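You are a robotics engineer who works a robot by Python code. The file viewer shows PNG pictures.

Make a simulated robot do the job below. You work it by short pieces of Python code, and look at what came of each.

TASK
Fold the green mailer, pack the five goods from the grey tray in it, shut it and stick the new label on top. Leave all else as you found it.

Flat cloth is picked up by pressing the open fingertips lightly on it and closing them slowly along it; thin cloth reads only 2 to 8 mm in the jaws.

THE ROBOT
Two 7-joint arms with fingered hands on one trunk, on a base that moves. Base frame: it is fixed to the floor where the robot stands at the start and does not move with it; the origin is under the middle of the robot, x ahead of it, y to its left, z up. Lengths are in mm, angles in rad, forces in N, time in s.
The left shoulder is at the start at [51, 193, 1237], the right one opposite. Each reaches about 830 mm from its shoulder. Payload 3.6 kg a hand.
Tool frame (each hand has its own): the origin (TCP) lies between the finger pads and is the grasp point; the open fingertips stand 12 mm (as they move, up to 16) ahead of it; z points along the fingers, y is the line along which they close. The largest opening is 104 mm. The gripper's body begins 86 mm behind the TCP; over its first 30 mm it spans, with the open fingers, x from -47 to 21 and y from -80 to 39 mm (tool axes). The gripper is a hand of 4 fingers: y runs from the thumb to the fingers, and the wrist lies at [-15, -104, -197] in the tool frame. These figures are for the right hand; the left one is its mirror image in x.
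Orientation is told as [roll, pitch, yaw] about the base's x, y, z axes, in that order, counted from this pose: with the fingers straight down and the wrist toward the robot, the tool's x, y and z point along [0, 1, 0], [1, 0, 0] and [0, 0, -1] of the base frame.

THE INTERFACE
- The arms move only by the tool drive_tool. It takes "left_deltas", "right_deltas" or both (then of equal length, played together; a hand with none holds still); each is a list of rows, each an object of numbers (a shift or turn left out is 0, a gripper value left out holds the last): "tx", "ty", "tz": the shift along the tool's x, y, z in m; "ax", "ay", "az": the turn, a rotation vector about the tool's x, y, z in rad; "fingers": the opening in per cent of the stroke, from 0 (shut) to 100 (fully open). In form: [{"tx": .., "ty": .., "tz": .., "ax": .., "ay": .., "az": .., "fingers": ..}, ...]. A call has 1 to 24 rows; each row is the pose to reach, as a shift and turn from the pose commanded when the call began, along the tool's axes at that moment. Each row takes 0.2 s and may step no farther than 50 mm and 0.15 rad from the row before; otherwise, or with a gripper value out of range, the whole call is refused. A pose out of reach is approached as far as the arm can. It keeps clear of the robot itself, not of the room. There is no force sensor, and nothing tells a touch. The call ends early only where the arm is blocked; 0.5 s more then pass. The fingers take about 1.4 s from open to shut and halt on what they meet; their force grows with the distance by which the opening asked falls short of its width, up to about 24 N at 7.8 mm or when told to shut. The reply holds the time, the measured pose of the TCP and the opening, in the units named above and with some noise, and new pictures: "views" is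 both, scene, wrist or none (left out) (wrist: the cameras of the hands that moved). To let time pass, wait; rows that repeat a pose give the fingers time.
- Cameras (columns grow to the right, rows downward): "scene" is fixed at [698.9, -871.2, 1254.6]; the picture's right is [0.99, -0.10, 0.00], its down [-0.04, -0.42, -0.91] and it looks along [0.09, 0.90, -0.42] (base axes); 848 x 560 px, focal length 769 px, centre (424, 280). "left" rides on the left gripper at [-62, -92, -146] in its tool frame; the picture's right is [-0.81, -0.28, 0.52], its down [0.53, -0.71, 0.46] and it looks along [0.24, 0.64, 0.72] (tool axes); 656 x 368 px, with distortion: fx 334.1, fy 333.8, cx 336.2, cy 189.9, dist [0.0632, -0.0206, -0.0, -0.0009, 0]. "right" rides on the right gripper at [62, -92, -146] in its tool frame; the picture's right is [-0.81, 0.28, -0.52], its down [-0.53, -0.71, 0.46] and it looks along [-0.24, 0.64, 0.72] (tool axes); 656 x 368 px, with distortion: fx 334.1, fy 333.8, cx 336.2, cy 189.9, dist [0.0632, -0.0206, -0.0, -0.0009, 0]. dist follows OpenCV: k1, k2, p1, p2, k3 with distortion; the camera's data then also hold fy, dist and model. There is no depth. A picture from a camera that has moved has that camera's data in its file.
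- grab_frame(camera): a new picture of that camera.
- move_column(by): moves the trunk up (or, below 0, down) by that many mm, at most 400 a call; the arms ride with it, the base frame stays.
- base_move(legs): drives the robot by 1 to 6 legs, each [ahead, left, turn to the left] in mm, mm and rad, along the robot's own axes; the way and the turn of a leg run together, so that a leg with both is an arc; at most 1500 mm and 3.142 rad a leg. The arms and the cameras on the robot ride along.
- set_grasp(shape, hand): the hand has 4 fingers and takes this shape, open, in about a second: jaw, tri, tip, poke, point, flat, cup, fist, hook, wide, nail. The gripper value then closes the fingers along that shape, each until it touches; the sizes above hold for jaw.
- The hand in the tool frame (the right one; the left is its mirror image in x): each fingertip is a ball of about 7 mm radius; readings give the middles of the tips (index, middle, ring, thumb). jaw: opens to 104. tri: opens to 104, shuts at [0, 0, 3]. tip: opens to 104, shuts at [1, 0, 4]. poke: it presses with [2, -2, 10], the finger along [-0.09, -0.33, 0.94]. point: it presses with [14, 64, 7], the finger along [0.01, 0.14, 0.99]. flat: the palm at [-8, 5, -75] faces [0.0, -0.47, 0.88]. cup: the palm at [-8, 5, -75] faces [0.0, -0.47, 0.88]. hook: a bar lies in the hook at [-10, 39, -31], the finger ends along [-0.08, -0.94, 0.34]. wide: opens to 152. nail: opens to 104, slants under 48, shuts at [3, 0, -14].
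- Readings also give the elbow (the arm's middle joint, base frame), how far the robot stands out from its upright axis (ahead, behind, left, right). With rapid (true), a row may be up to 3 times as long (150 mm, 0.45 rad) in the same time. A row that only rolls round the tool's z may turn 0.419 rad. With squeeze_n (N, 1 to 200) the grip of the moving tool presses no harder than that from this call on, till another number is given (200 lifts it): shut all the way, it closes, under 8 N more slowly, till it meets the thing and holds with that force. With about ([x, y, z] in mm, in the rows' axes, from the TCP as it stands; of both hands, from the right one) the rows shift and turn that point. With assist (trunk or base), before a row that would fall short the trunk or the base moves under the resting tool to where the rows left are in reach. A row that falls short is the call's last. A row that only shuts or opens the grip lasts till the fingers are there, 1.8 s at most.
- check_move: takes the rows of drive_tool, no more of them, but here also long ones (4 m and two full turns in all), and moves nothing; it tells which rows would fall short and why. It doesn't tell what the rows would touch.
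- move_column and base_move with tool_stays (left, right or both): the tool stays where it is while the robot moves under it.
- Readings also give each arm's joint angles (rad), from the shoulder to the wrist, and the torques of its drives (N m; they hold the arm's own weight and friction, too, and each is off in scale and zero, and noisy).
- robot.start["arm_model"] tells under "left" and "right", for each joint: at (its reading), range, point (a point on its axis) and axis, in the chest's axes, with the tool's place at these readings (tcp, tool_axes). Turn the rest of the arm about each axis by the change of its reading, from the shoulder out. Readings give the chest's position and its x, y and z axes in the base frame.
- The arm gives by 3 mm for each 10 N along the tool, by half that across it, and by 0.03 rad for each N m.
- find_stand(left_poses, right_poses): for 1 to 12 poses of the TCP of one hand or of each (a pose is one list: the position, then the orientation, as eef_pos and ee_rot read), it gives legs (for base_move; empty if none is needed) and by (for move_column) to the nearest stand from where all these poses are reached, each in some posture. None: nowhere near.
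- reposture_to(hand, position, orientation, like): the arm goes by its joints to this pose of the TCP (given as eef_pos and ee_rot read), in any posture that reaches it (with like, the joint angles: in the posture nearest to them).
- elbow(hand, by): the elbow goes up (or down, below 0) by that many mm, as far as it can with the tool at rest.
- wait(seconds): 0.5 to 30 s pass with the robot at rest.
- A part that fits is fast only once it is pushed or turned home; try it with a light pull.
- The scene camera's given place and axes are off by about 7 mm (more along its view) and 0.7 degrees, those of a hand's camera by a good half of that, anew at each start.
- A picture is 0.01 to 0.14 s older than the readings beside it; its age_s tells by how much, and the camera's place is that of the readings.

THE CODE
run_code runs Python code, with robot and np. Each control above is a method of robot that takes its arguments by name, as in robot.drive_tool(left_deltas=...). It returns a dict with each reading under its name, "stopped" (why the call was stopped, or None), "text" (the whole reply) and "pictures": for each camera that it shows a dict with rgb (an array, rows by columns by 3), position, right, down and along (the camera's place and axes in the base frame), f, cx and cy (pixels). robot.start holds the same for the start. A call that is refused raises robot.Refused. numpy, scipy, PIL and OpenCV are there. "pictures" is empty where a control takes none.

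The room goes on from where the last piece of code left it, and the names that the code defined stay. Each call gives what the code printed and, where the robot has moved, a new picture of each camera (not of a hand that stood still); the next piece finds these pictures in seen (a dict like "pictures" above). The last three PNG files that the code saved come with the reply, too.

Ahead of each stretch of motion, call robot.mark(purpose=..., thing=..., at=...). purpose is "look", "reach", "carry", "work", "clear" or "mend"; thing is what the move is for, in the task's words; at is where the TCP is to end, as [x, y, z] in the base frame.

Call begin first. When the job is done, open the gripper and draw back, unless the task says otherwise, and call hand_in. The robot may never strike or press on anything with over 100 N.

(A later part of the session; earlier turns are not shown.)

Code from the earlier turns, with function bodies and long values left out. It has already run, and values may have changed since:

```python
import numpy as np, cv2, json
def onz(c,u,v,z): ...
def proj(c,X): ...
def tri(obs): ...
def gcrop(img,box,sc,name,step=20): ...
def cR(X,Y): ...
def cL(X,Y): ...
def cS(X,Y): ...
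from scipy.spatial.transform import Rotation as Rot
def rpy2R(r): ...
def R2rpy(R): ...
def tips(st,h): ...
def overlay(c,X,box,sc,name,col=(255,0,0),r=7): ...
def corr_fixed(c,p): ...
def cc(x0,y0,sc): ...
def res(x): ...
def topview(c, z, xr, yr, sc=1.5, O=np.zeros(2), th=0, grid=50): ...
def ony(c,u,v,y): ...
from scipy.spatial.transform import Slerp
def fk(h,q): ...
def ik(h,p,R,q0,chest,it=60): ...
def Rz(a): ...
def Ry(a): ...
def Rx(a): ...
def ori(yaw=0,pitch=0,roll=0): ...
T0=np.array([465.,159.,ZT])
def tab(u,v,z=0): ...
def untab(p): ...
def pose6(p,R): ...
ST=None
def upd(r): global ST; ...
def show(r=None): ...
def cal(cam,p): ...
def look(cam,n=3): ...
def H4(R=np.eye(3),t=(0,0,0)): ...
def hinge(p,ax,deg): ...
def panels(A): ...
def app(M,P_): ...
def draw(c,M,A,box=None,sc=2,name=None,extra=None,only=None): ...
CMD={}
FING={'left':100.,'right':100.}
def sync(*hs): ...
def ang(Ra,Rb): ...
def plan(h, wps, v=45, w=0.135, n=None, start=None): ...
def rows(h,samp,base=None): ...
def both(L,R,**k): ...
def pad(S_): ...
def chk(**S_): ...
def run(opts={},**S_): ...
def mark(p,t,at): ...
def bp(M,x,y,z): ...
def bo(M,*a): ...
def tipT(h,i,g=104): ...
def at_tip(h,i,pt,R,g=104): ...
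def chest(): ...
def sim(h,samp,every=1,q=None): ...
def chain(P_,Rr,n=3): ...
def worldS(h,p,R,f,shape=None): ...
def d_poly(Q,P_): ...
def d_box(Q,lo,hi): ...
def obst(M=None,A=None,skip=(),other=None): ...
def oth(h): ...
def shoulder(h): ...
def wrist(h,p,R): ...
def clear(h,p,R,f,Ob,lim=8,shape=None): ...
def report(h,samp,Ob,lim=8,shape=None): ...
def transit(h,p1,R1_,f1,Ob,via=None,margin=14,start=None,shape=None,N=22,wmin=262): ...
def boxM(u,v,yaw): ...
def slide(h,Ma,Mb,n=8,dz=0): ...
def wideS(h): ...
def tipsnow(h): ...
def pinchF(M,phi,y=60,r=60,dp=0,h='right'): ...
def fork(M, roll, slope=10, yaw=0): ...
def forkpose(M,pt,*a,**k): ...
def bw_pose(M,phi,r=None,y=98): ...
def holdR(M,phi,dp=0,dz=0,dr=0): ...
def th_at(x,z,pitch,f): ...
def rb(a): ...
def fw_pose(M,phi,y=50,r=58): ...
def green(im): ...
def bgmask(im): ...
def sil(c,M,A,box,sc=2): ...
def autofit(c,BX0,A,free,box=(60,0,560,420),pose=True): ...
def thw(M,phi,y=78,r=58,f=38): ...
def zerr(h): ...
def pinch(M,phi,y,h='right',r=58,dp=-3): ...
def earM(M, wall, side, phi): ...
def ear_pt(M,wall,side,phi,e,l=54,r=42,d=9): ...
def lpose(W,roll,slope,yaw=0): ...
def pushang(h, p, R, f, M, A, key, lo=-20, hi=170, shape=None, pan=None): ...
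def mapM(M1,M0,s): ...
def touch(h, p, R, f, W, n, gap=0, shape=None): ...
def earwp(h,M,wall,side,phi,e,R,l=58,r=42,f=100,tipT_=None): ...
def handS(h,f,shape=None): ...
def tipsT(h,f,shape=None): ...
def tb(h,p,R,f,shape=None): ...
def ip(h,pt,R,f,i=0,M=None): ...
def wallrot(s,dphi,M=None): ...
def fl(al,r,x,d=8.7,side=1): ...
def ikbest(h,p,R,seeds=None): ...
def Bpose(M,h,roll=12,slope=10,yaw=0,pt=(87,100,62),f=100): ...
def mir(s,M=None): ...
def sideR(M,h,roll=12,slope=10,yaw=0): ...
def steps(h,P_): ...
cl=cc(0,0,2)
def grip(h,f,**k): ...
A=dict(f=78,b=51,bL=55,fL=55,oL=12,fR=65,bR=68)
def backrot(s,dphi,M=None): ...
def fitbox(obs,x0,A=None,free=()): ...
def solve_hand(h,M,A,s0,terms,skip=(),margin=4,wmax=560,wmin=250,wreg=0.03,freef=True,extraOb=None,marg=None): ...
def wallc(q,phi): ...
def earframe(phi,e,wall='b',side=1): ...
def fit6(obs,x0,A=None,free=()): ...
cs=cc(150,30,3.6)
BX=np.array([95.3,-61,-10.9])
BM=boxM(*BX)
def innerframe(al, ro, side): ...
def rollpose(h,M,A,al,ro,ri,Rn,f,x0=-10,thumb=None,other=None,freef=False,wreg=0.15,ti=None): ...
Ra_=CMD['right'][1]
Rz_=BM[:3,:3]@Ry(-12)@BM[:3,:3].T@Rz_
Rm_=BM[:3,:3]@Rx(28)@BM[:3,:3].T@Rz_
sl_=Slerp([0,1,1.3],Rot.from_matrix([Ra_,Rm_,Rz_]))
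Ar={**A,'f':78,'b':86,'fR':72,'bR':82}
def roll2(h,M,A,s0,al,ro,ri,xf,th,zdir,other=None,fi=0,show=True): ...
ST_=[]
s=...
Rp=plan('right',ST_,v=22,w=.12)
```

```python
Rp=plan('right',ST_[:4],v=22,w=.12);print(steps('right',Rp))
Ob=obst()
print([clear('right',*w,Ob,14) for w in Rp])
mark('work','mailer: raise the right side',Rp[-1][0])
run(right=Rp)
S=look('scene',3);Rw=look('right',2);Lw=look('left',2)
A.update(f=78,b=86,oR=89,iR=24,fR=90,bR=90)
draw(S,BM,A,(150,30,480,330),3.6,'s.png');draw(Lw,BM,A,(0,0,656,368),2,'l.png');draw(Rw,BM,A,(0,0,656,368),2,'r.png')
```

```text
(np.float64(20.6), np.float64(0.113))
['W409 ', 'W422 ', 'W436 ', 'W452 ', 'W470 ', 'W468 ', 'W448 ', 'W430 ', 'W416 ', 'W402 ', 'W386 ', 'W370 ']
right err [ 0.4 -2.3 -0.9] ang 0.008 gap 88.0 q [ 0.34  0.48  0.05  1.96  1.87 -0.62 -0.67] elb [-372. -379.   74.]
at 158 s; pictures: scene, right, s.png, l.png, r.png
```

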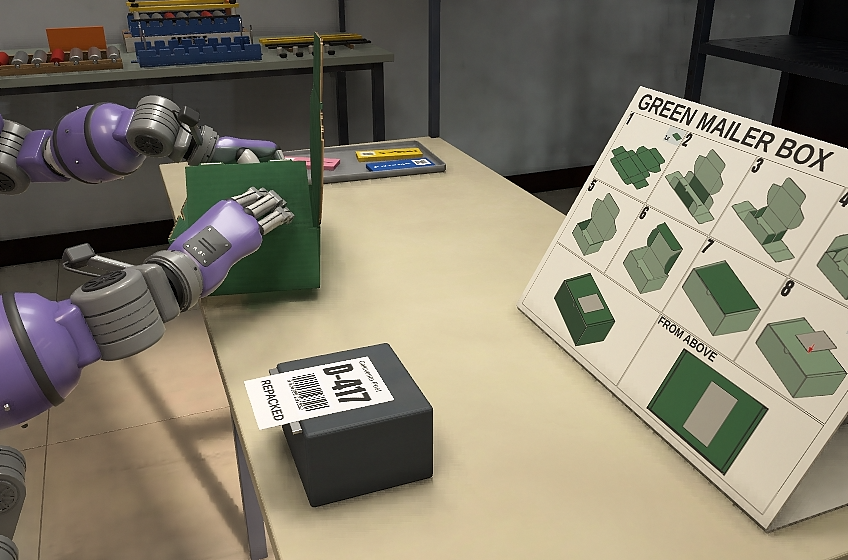

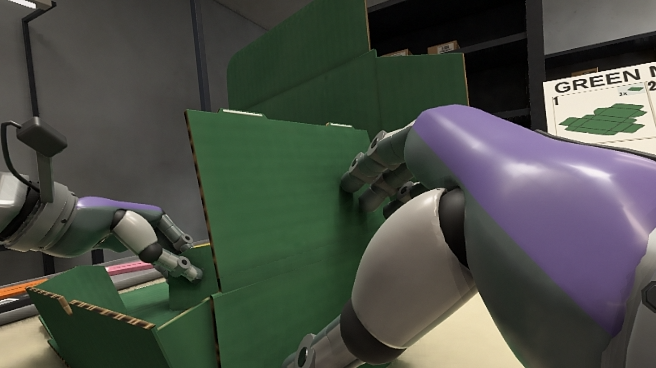

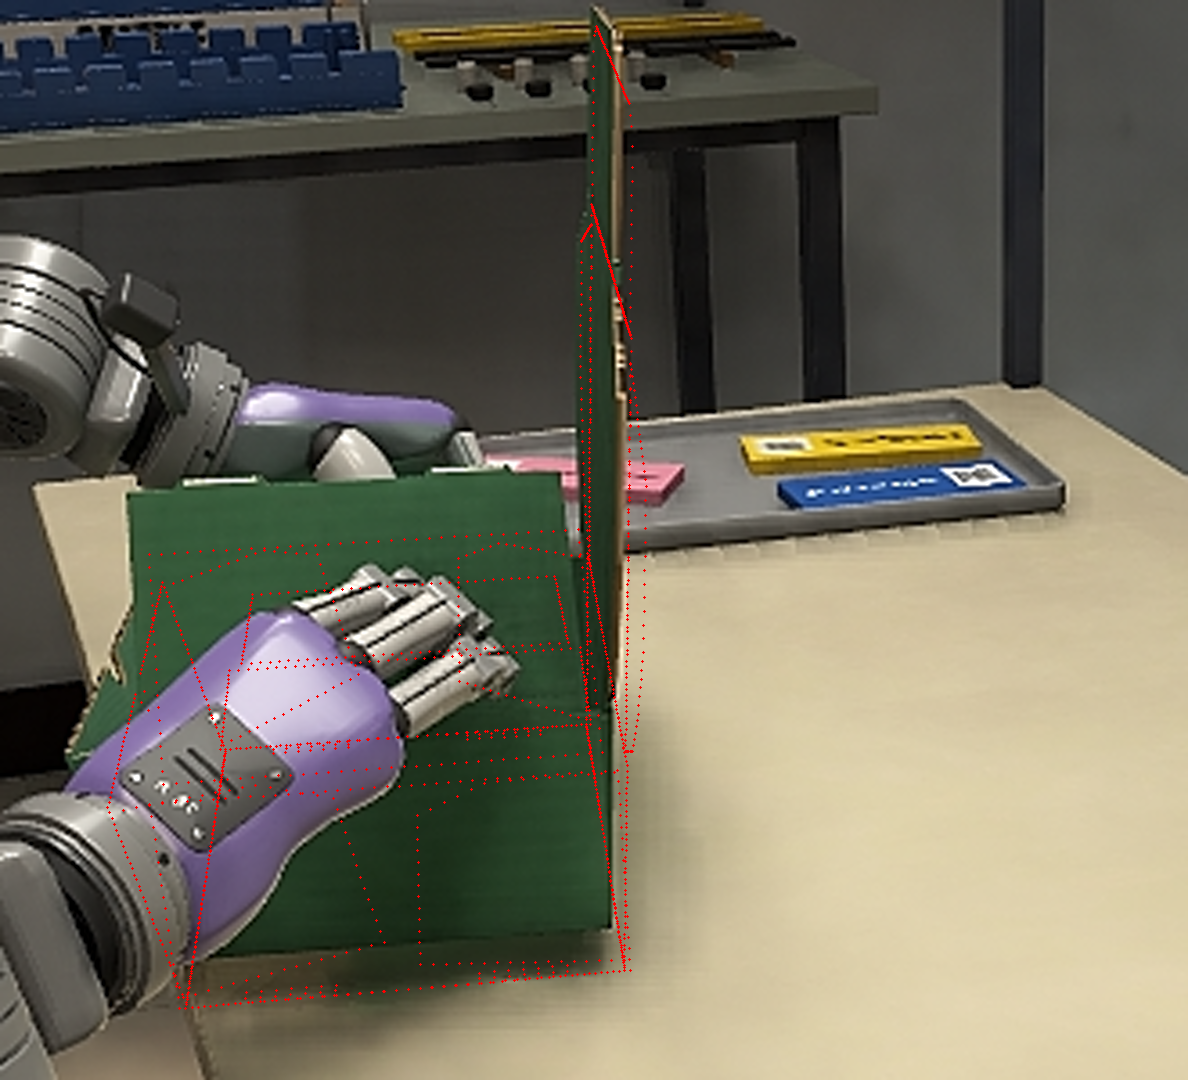

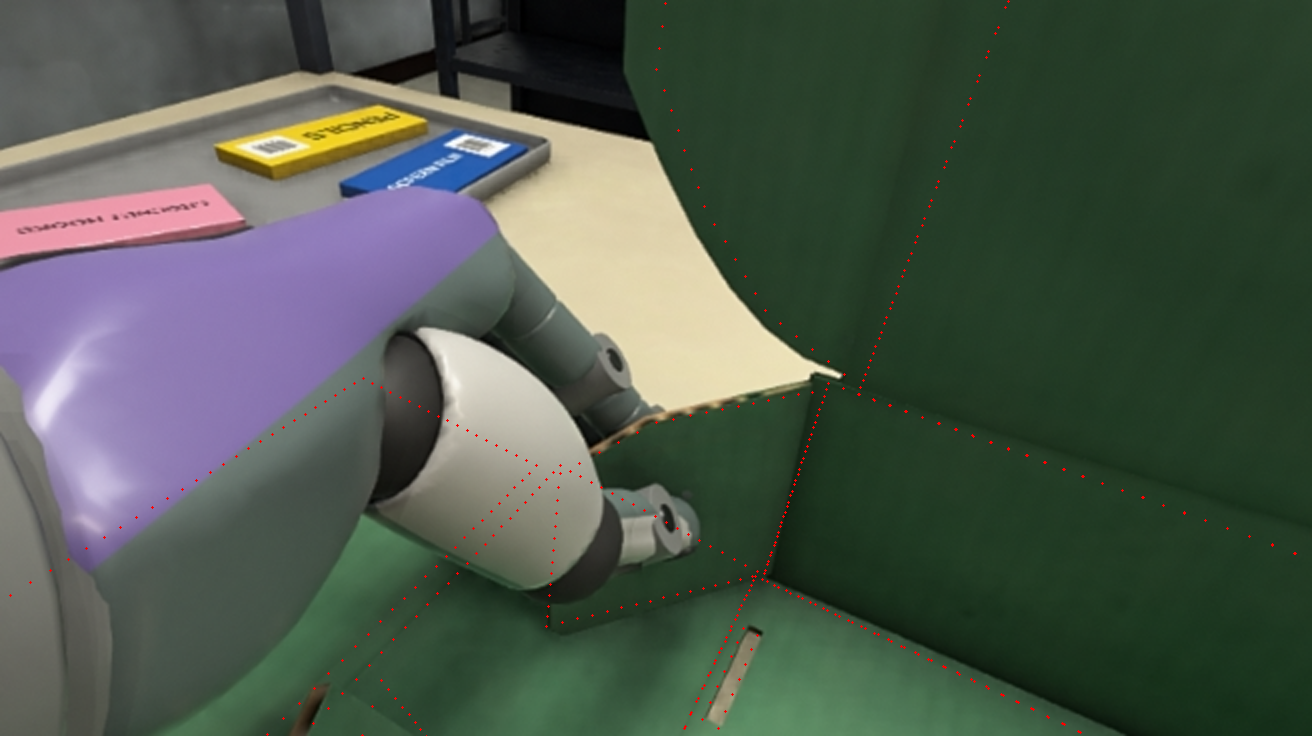

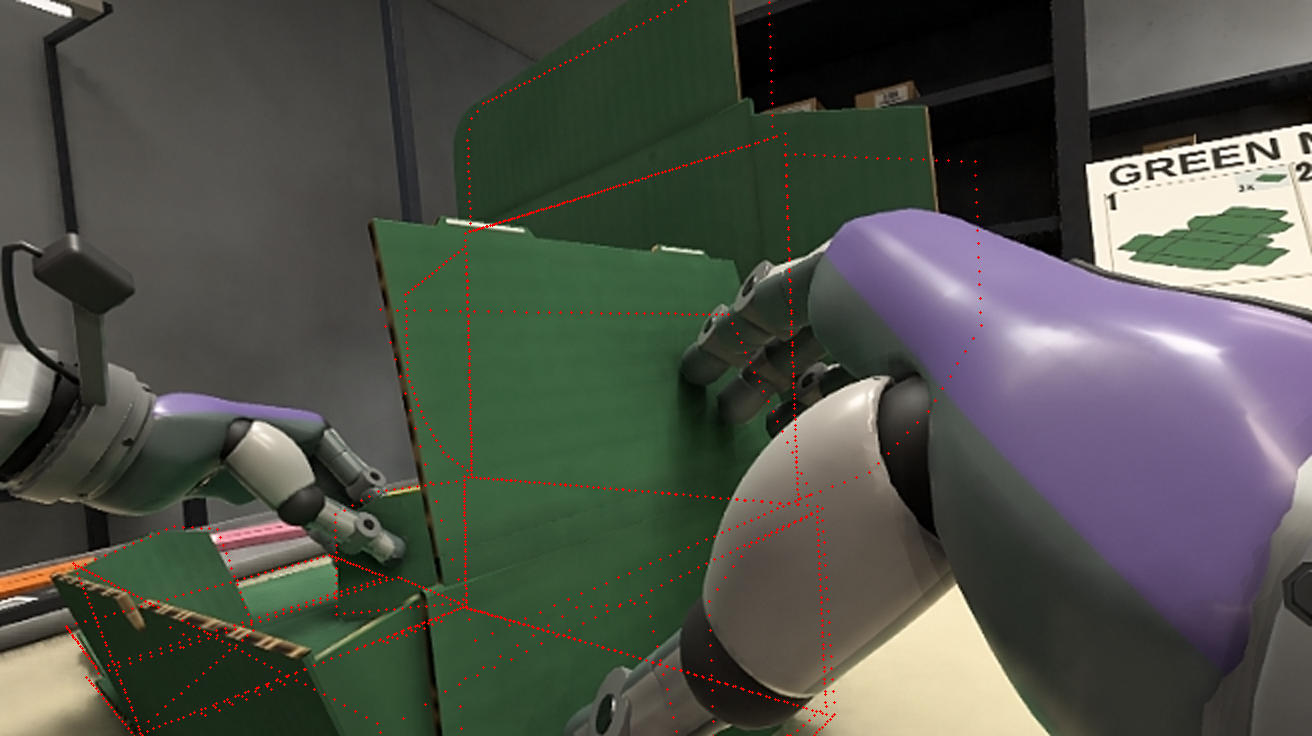

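```python
cr=cc(0,0,2)
obs=[(S,cs(128,493),'iR',3),(S,cs(560,473),'iR',2),(S,cs(610,927),'oR',1),(S,cs(608,710),'bR',4),(S,cs(622,395),'dR',4),(S,cs(580,228),'dL',4),(S,cs(69,755),'fR',4),(S,cs(617,262),'lid',1),
(Lw,cl(811,379),'bL',4),(Lw,cl(625,66),'dL',3),(Lw,cl(766,577),'base',2),(Lw,cl(554,628),'bL',1),
(Rw,cr(373,221),'iR',3),(Rw,cr(733,260),'iR',2),(Rw,cr(305,657),'fR',4),(Rw,cr(425,592),'oR',3),(Rw,cr(55,575),'fL',4),(Rw,cr(927,106),'dR',4),(Rw,cr(750,100),'lid',1),(Rw,cr(210,533),'fL',2)]
fr=('f','b','oR','iR','bL','fL','lid')
x6,M6=fit6(obs,BX,A,fr);A6={**A,**dict(zip(fr,x6[6:]))}
print(app(M6,panels(A6)['base'])[:,2].round(1)-T0[2],app(np.linalg.inv(M6),tips(ST,'left')).round(),app(np.linalg.inv(M6),tips(ST,'right')).round(),ST['left_joint torques'],ST['right_joint torques'])
draw(S,M6,A6,(150,30,480,330),3.6,'s.png');draw(Rw,M6,A6,(0,0,656,368),2,'r.png')
```

```text
[ 95.9 -60.  -11.9  10.2  -0.1  -3.7] {'f': 72.6, 'b': 89.1, 'oR': 88.1, 'iR': 14.1, 'bL': 49.1, 'fL': 56.7, 'lid': -4.3} median 2.6 bad [('lid', 1, 4), ('base', 2, 6), ('fL', 2, 6)]
[19.06899572 19.46899572  3.86899572  3.56899572] [[ 54. 143.  46.]
 [ 44. 152.  36.]
 [ 32. 162.  26.]
 [ 41. 139.  41.]] [[  21. -119.  121.]
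 [  30. -126.  107.]
 [  41. -136.   98.]
 [ -54. -136.   41.]] [10.1, 1.95, 3.83, 4.16, -0.29, 0.8, -0.01] [3.88, 5.44, 3.64, 9.73, 1.03, -0.03, -0.13]
at 158 s; pictures: s.png, r.png
```

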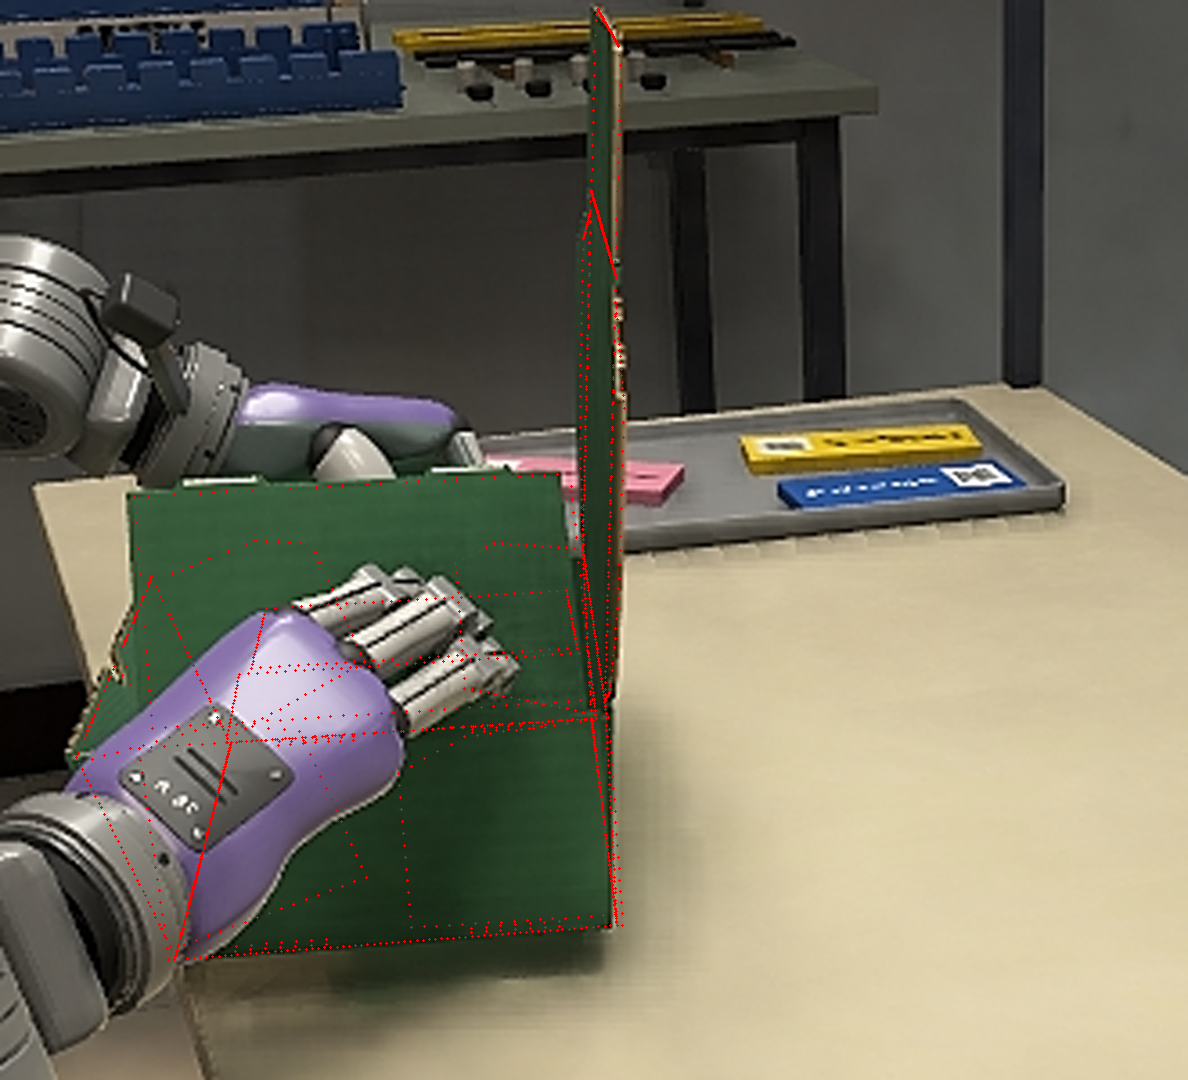

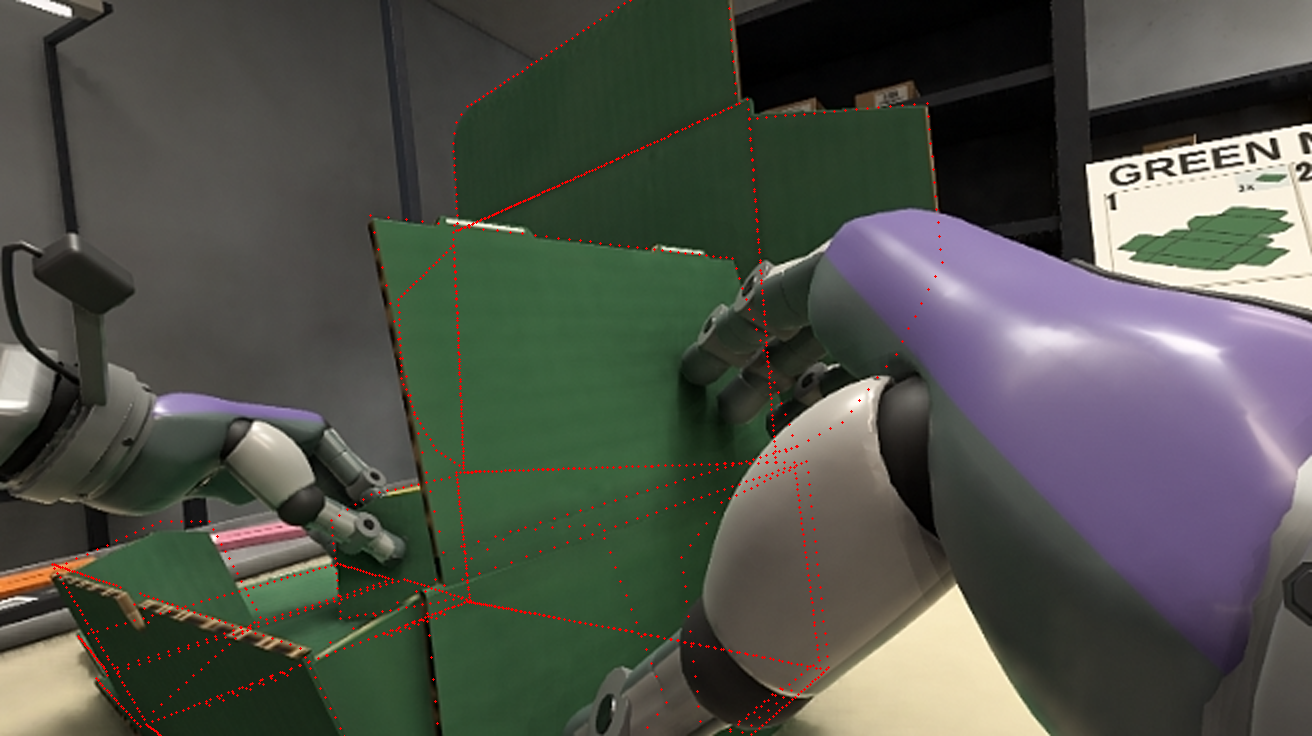

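```python
Mi6=np.linalg.inv(M6)
pm=np.array(ST['left_eef_pos']);Rm=rpy2R(ST['left_ee_rot'])
Q,r,lab=worldS('left',pm,Rm,0);Qb=app(Mi6,Q)
for i in list(range(30,52)): print(lab[i],Qb[i].round(),r[i].round(),[round(float(d_poly(Q[i:i+1],app(M6,panels({**A6,'f':f,'fL':55})['fL']))[0]-r[i])) for f in (72,80,87)])
for f in (72,80,87): print(f,panels({**A6,'f':f,'fL':55})['fL'][[4,3,2]].round())
print((M6[:3,:3].T@Rm).round(2))
gcrop(Rw['rgb'],(0,170,240,368),5,'r.png')
```

```text
th_0 [-27. 160. 100.] 20.0 [7, 9, 11]
th_1 [-19. 156.  93.] 18.0 [8, 7, 8]
th_2 [-11. 152.  85.] 15.0 [13, 8, 8]
th_3 [ -4. 148.  77.] 13.0 [21, 14, 10]
th_4 [  5. 145.  70.] 12.0 [29, 22, 16]
th_5 [ 13. 143.  62.] 11.0 [36, 31, 25]
th_6 [ 21. 140.  54.] 10.0 [43, 39, 34]
th_7 [ 28. 140.  50.] 9.0 [48, 45, 41]
th_8 [ 34. 139.  45.] 8.0 [54, 52, 48]
th_9 [ 41. 138.  40.] 8.0 [59, 58, 55]
palm [ 15. 187. 119.] 17.0 [57, 54, 54]
palm [-10. 176. 127.] 18.0 [42, 44, 47]
palm [  7. 199. 107.] 17.0 [51, 48, 48]
palm [-19. 188. 115.] 18.0 [34, 36, 41]
palm [ -1. 211.  96.] 17.0 [50, 47, 47]
palm [-27. 200. 104.] 18.0 [33, 35, 39]
palm [-39. 168. 128.] 21.0 [31, 34, 36]
palm [-51. 185. 112.] 21.0 [24, 29, 34]
wr1 [-73. 164. 124.] 34.0 [14, 20, 25]
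wr2 [-116.  158.  149.] 42.0 [42, 45, 48]
wr3 [-191.  148.  191.] 55.0 [96, 101, 106]
cam [-72.  95. 176.] 28.0 [77, 75, 73]
72 [[-99. 118.  72.]
 [-60. 145.  81.]
 [-39. 159.  75.]]
80 [[-89. 117.  75.]
 [-49. 145.  78.]
 [-29. 159.  69.]]
87 [[-80. 117.  76.]
 [-40. 145.  74.]
 [-21. 159.  63.]]
[[-0.45  0.71  0.55]
 [ 0.64  0.68 -0.36]
 [-0.63  0.19 -0.76]]
at 158 s; pictures: r.png
```

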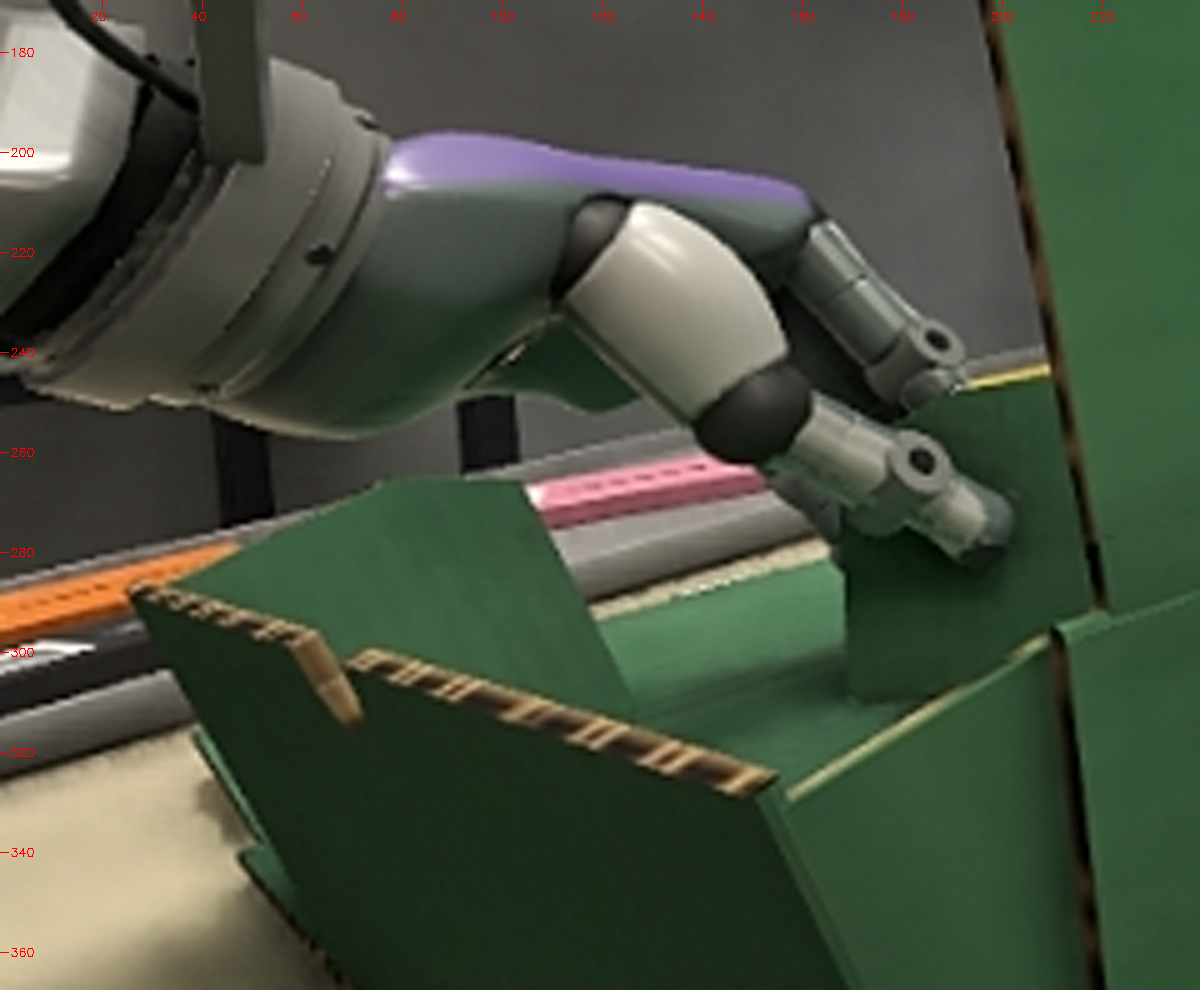

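```python
BX=x6[:3].copy();BM=boxM(*BX);Mi=np.linalg.inv(BM)
def tiltM(t): return BM@H4(Ry(x6[4]*t)@Rx(x6[5]*t),(0,0,x6[3]*t))
Ar={**A,'f':72,'b':87,'fR':90,'bR':90}
s=(*CMD['right'],FING['right']);ST_=[]
for t,al,ro,ri,xf,th,zd in ((1,90,26,45,14,(-54,44,0),.2),(.7,90,46,50,0,(-54,48,0),.2),(.25,90,66,52,-17,(-54,54,0),.2)):
    s=roll2('right',tiltM(t),Ar,(s[0],s[1],s[2]-4),al,ro,ri,xf,th,zd,other=oth('left'));ST_.append(s)
Rp=plan('right',ST_,v=16,w=.1);print(len(Rp),steps('right',Rp))
mark('work','mailer: roll the right side over',Rp[-1][0])
run(right=Rp)
S=look('scene',3);Rw=look('right',2);Lw=look('left',2)
A.update(f=72,b=87,oR=90,iR=66,fR=98,bR=90)
draw(S,BM,A,(150,30,480,330),3.6,'s.png');draw(Lw,BM,A,(0,0,656,368),2,'l.png');draw(Rw,BM,A,(0,0,656,368),2,'r.png')
```

```text
(90, 26) c0.0 f92 [[14, -98, 145], [27, -105, 137], [38, -115, 130], [-54, -126, 62]] W372 oR:th_9 0, iR:f0_9 0 z [ 0.2   0.9  -0.38] da 0.09
(90, 46) c0.0 f84 [[0, -82, 136], [14, -89, 130], [27, -100, 126], [-54, -127, 61]] W351 oR:th_9 0, iR:f0_9 0 z [ 0.2   0.81 -0.56] da 0.23
(90, 66) c0.0 f71 [[-17, -71, 116], [-2, -78, 113], [12, -88, 113], [-54, -128, 59]] W331 oR:th_9 0, iR:f0_9 0 z [ 0.2   0.65 -0.73] da 0.26
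6 (np.float64(10.5), np.float64(0.098))
right err [-0.7 -3.2  0.5] ang 0.009 gap 69.6 q [ 0.46  0.68 -0.11  2.1   1.5  -0.68 -0.6 ] elb [-339. -430.  108.]
at 160 s; pictures: scene, right, s.png, l.png, r.png
```

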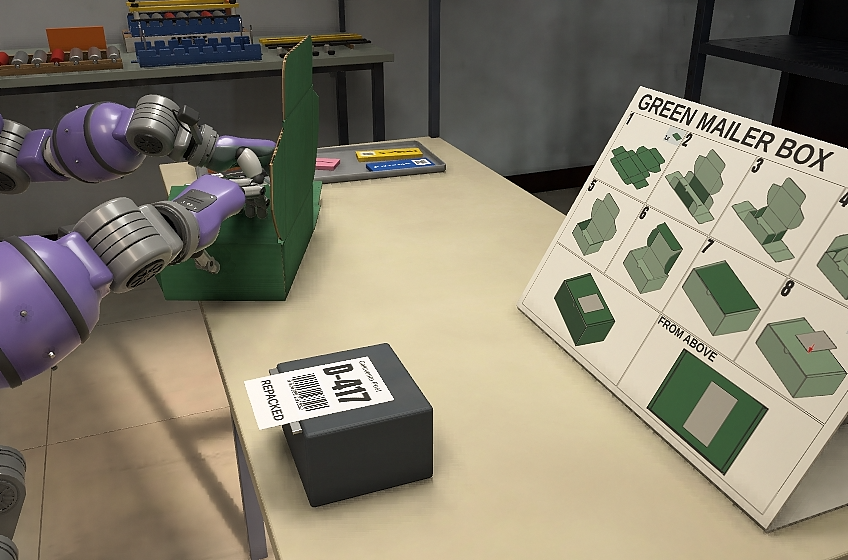

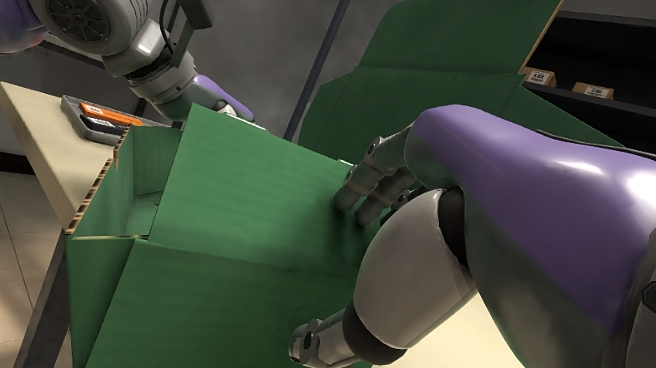

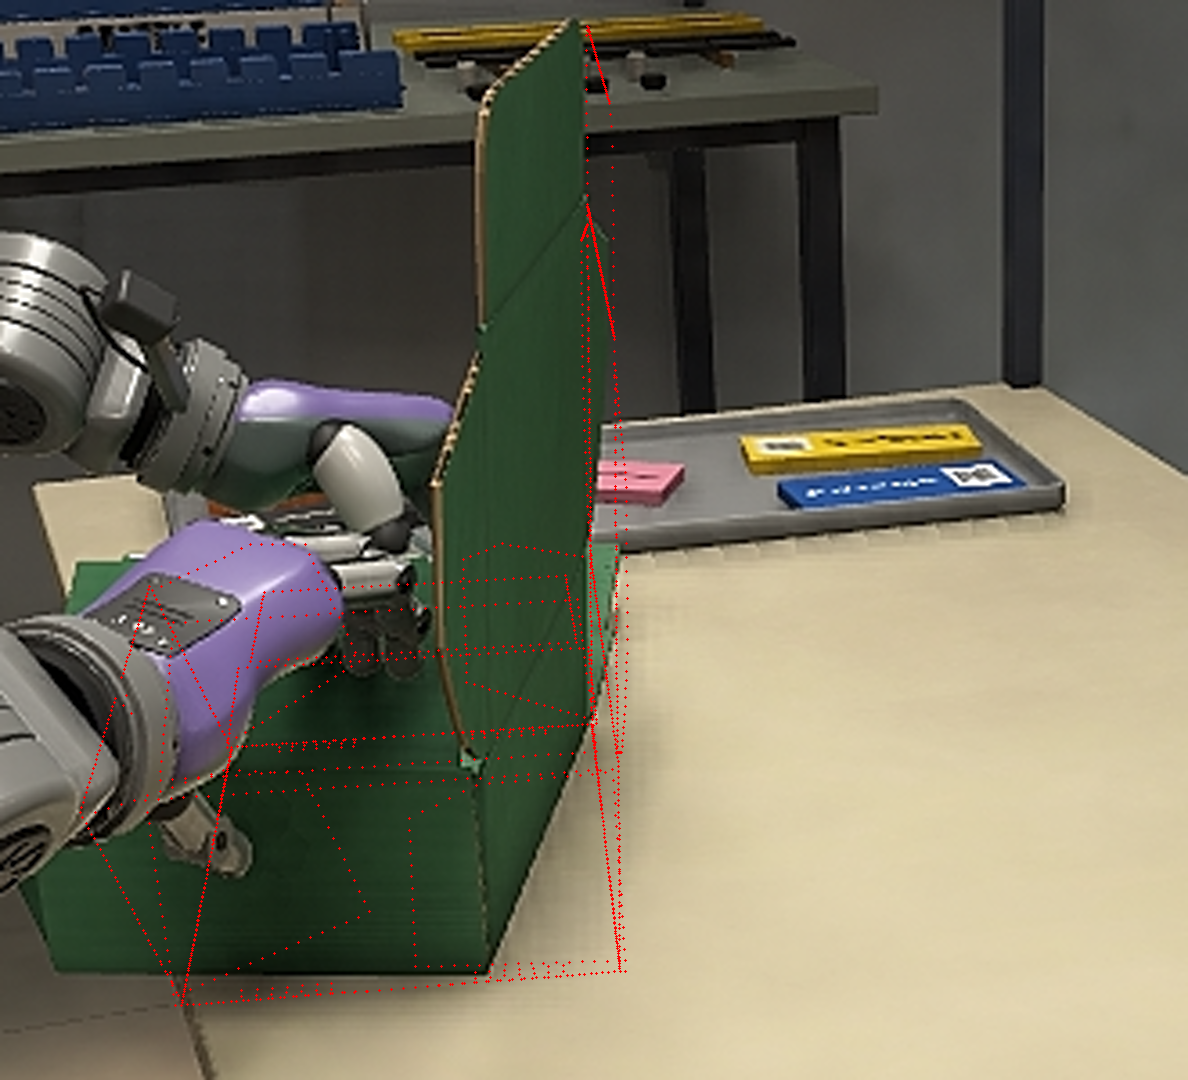

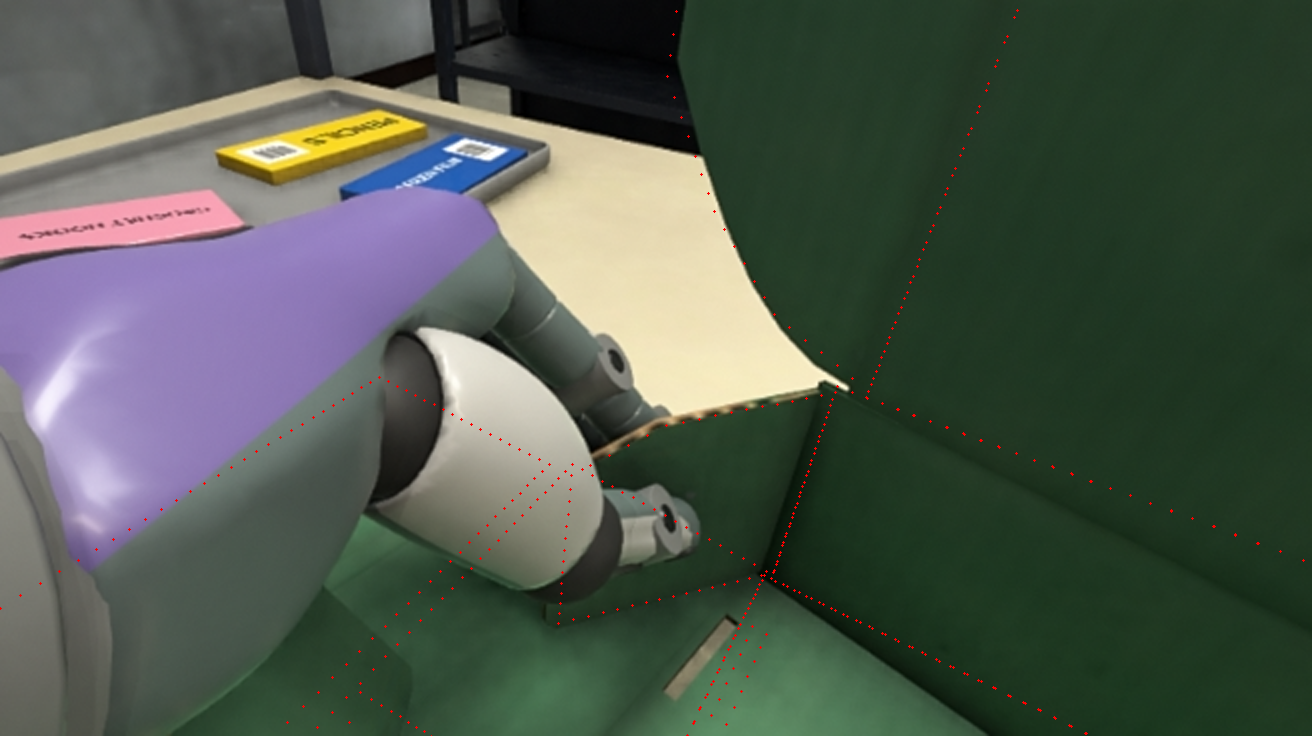

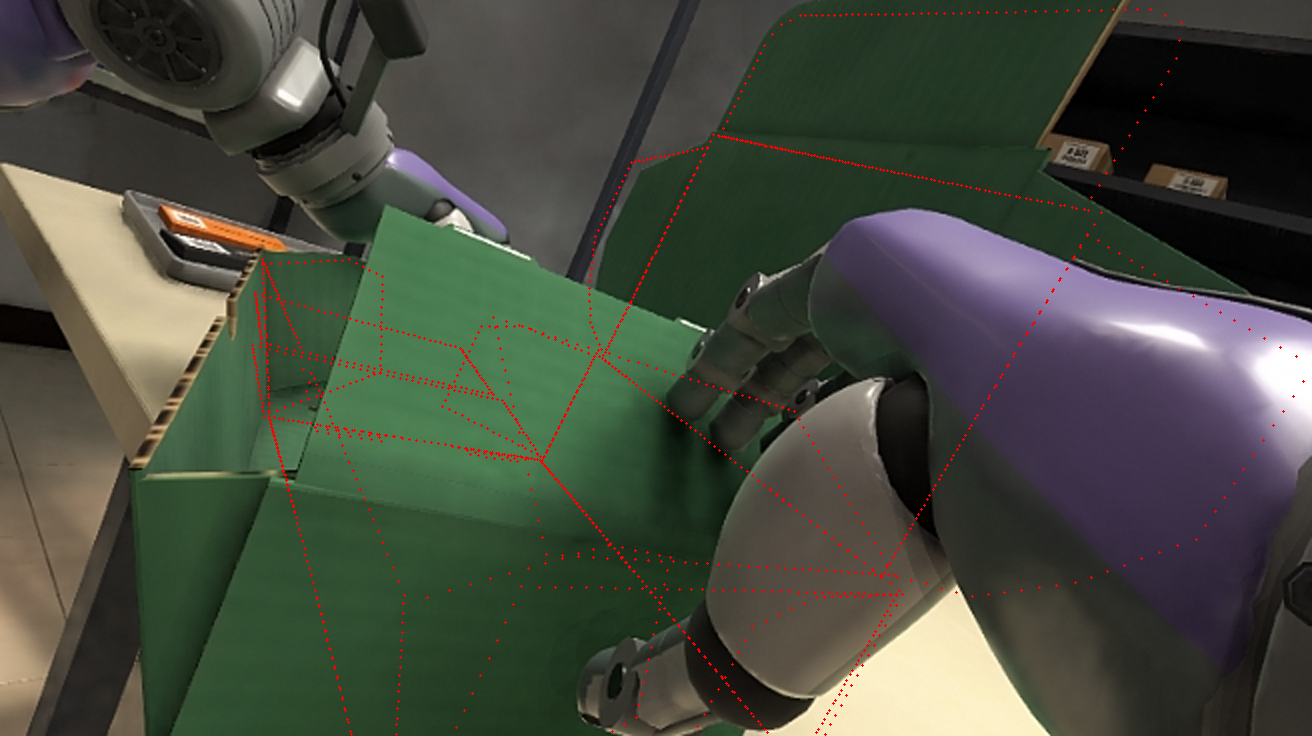

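```python
names=['look','proj','ray','onz','tri','cc','gcrop','topview','draw','fitbox','fit6','boxM','panels','hinge','app','bp','bo','Mi','earframe','innerframe','fl','plan','run','chk','steps','grip','mark','transit','obst','oth','clear','report','sim','ikbest','worldS','handS','tipsT','tb','ip','tips','zerr','pinch','wallrot','backrot','mapM','mir','sideR','fork','earwp','touch','pushang','solve_hand','roll2','tiltM']
from PIL import Image
S=look('scene',3); Rw=look('right',3); Lw=look('left',3)
Image.fromarray(S['rgb']).resize((1696,1120),Image.LANCZOS).save('s.png')
Image.fromarray(Rw['rgb']).resize((1312,736),Image.LANCZOS).save('r.png')
Image.fromarray(Lw['rgb']).resize((1312,736),Image.LANCZOS).save('l.png')
for k in ST:
    if k not in('text','pictures'): print(k,ST[k])
P=panels(A)
for k in P: print(k,np.round(P[k],1).tolist())
```

```text
stopped None
time 159.8
left_eef_pos [608.0, 278.0, 847.4]
left_ee_rot [-0.736, -0.15, 0.841]
left_finger_gap 0.0
left_shape wide
left_fingertips [[-6.7, 5.6, 5.3], [10.4, 2.7, 3.5], [27.6, 0.0, 0.5], [-0.9, -7.2, 1.7]]
left_joint angles [0.846, 0.539, -0.557, 1.937, 0.049, -1.012, 1.55]
left_joint torques [8.58, 2.18, 3.03, 3.25, -0.03, 0.4, 0.03]
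left_elbow [154.3, 379.0, 897.7]
right_eef_pos [547.6, 19.7, 890.8]
right_ee_rot [0.225, -0.704, 0.985]
right_finger_gap 69.6
right_shape jaw
right_fingertips [[6.2, 47.2, 3.9], [-10.5, 42.2, 2.4], [-28.2, 44.5, 0.0], [0.4, -43.2, 2.4]]
right_joint angles [0.459, 0.684, -0.108, 2.098, 1.503, -0.682, -0.6]
right_joint torques [5.37, 7.2, 4.08, 8.39, 0.86, 0.51, -0.07]
right_elbow [255.9, -346.6, 907.8]
right joints allow a turn about the tool's z of [2.094, -3.316]
trunk travel left (down, up) [-385.0, 152.0]
robot x, y, heading [64.4, 1.0, 0.272]
stands out [621.0, 263.0, 414.0, 463.0]
chest position [119.6, 16.8, 1160.6]
chest axes [[0.8388, 0.2351, -0.491], [-0.2698, 0.9629, 0.0002], [0.4729, 0.1323, 0.8711]]
base [[-76.0, -120.0, 0.0], [76.0, -120.0, 0.0], [76.0, 120.0, 0.0], [-76.0, 120.0, 0.0]]
f [[-76.0, -117.5, 0.0], [-76.0, 117.5, 0.0], [-100.1, 117.5, 74.2], [-100.1, 11.0, 74.2], [-96.7, 0.0, 63.7], [-100.1, -11.0, 74.2], [-100.1, -117.5, 74.2]]
b [[76.0, -117.5, 0.0], [80.1, -117.5, 77.9], [80.1, 117.5, 77.9], [76.0, 117.5, 0.0]]
lid [[80.1, -109.5, 77.9], [87.8, -109.5, 224.7], [87.8, 109.5, 224.7], [80.1, 109.5, 77.9]]
tuck [[87.8, -104.0, 224.7], [90.6, -104.0, 278.6], [91.2, -99.0, 290.6], [91.5, -87.0, 295.6], [91.5, 87.0, 295.6], [91.2, 99.0, 290.6], [90.6, 104.0, 278.6], [87.8, 104.0, 224.7]]
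fL [[-76.9, 117.5, 2.9], [-21.9, 159.5, 20.7], [-39.5, 159.5, 74.9], [-60.9, 146.0, 80.6], [-99.5, 117.5, 72.3]]
bL [[76.2, 117.5, 3.0], [23.1, 165.3, 5.8], [26.1, 165.3, 62.7], [43.8, 150.0, 73.8], [80.0, 117.5, 75.9]]
dL [[80.2, 109.5, 79.9], [80.8, 139.0, 91.9], [82.0, 161.0, 113.8], [83.4, 179.0, 141.8], [86.3, 179.0, 195.7], [87.4, 109.5, 216.7]]
oL [[-78.0, 120.0, 0.0], [78.0, 120.0, 0.0], [78.0, 197.7, 6.8], [-78.0, 197.7, 6.8]]
iL [[-73.0, 204.2, 7.4], [73.0, 204.2, 7.4], [71.0, 280.4, 14.0], [-71.0, 280.4, 14.0]]
sL0 [[-56.0, 112.0, 0.0], [-25.0, 112.0, 0.0], [-25.0, 116.5, 0.0], [-56.0, 116.5, 0.0]]
sL1 [[25.0, 112.0, 0.0], [56.0, 112.0, 0.0], [56.0, 116.5, 0.0], [25.0, 116.5, 0.0]]
fR [[-76.9, -117.5, 2.9], [-9.6, -107.5, 24.7], [-27.2, -107.5, 78.9], [-52.6, -110.8, 83.3], [-99.5, -117.5, 72.3]]
bR [[76.2, -117.5, 3.0], [4.8, -117.5, 6.7], [7.7, -117.5, 63.7], [31.3, -117.5, 74.4], [80.0, -117.5, 75.9]]
dR [[80.2, -109.5, 79.9], [80.8, -139.0, 91.9], [82.0, -161.0, 113.8], [83.4, -179.0, 141.8], [86.3, -179.0, 195.7], [87.4, -109.5, 216.7]]
oR [[-78.0, -120.0, 0.0], [78.0, -120.0, 0.0], [78.0, -120.0, 78.0], [-78.0, -120.0, 78.0]]
iR [[-73.0, -116.5, 83.5], [73.0, -116.5, 83.5], [71.0, -46.6, 114.6], [-71.0, -46.6, 114.6]]
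sR0 [[-56.0, -112.0, 0.0], [-25.0, -112.0, 0.0], [-25.0, -116.5, 0.0], [-56.0, -116.5, 0.0]]
sR1 [[25.0, -112.0, 0.0], [56.0, -112.0, 0.0], [56.0, -116.5, 0.0], [25.0, -116.5, 0.0]]
at 160 s; pictures: s.png, r.png, l.png
```

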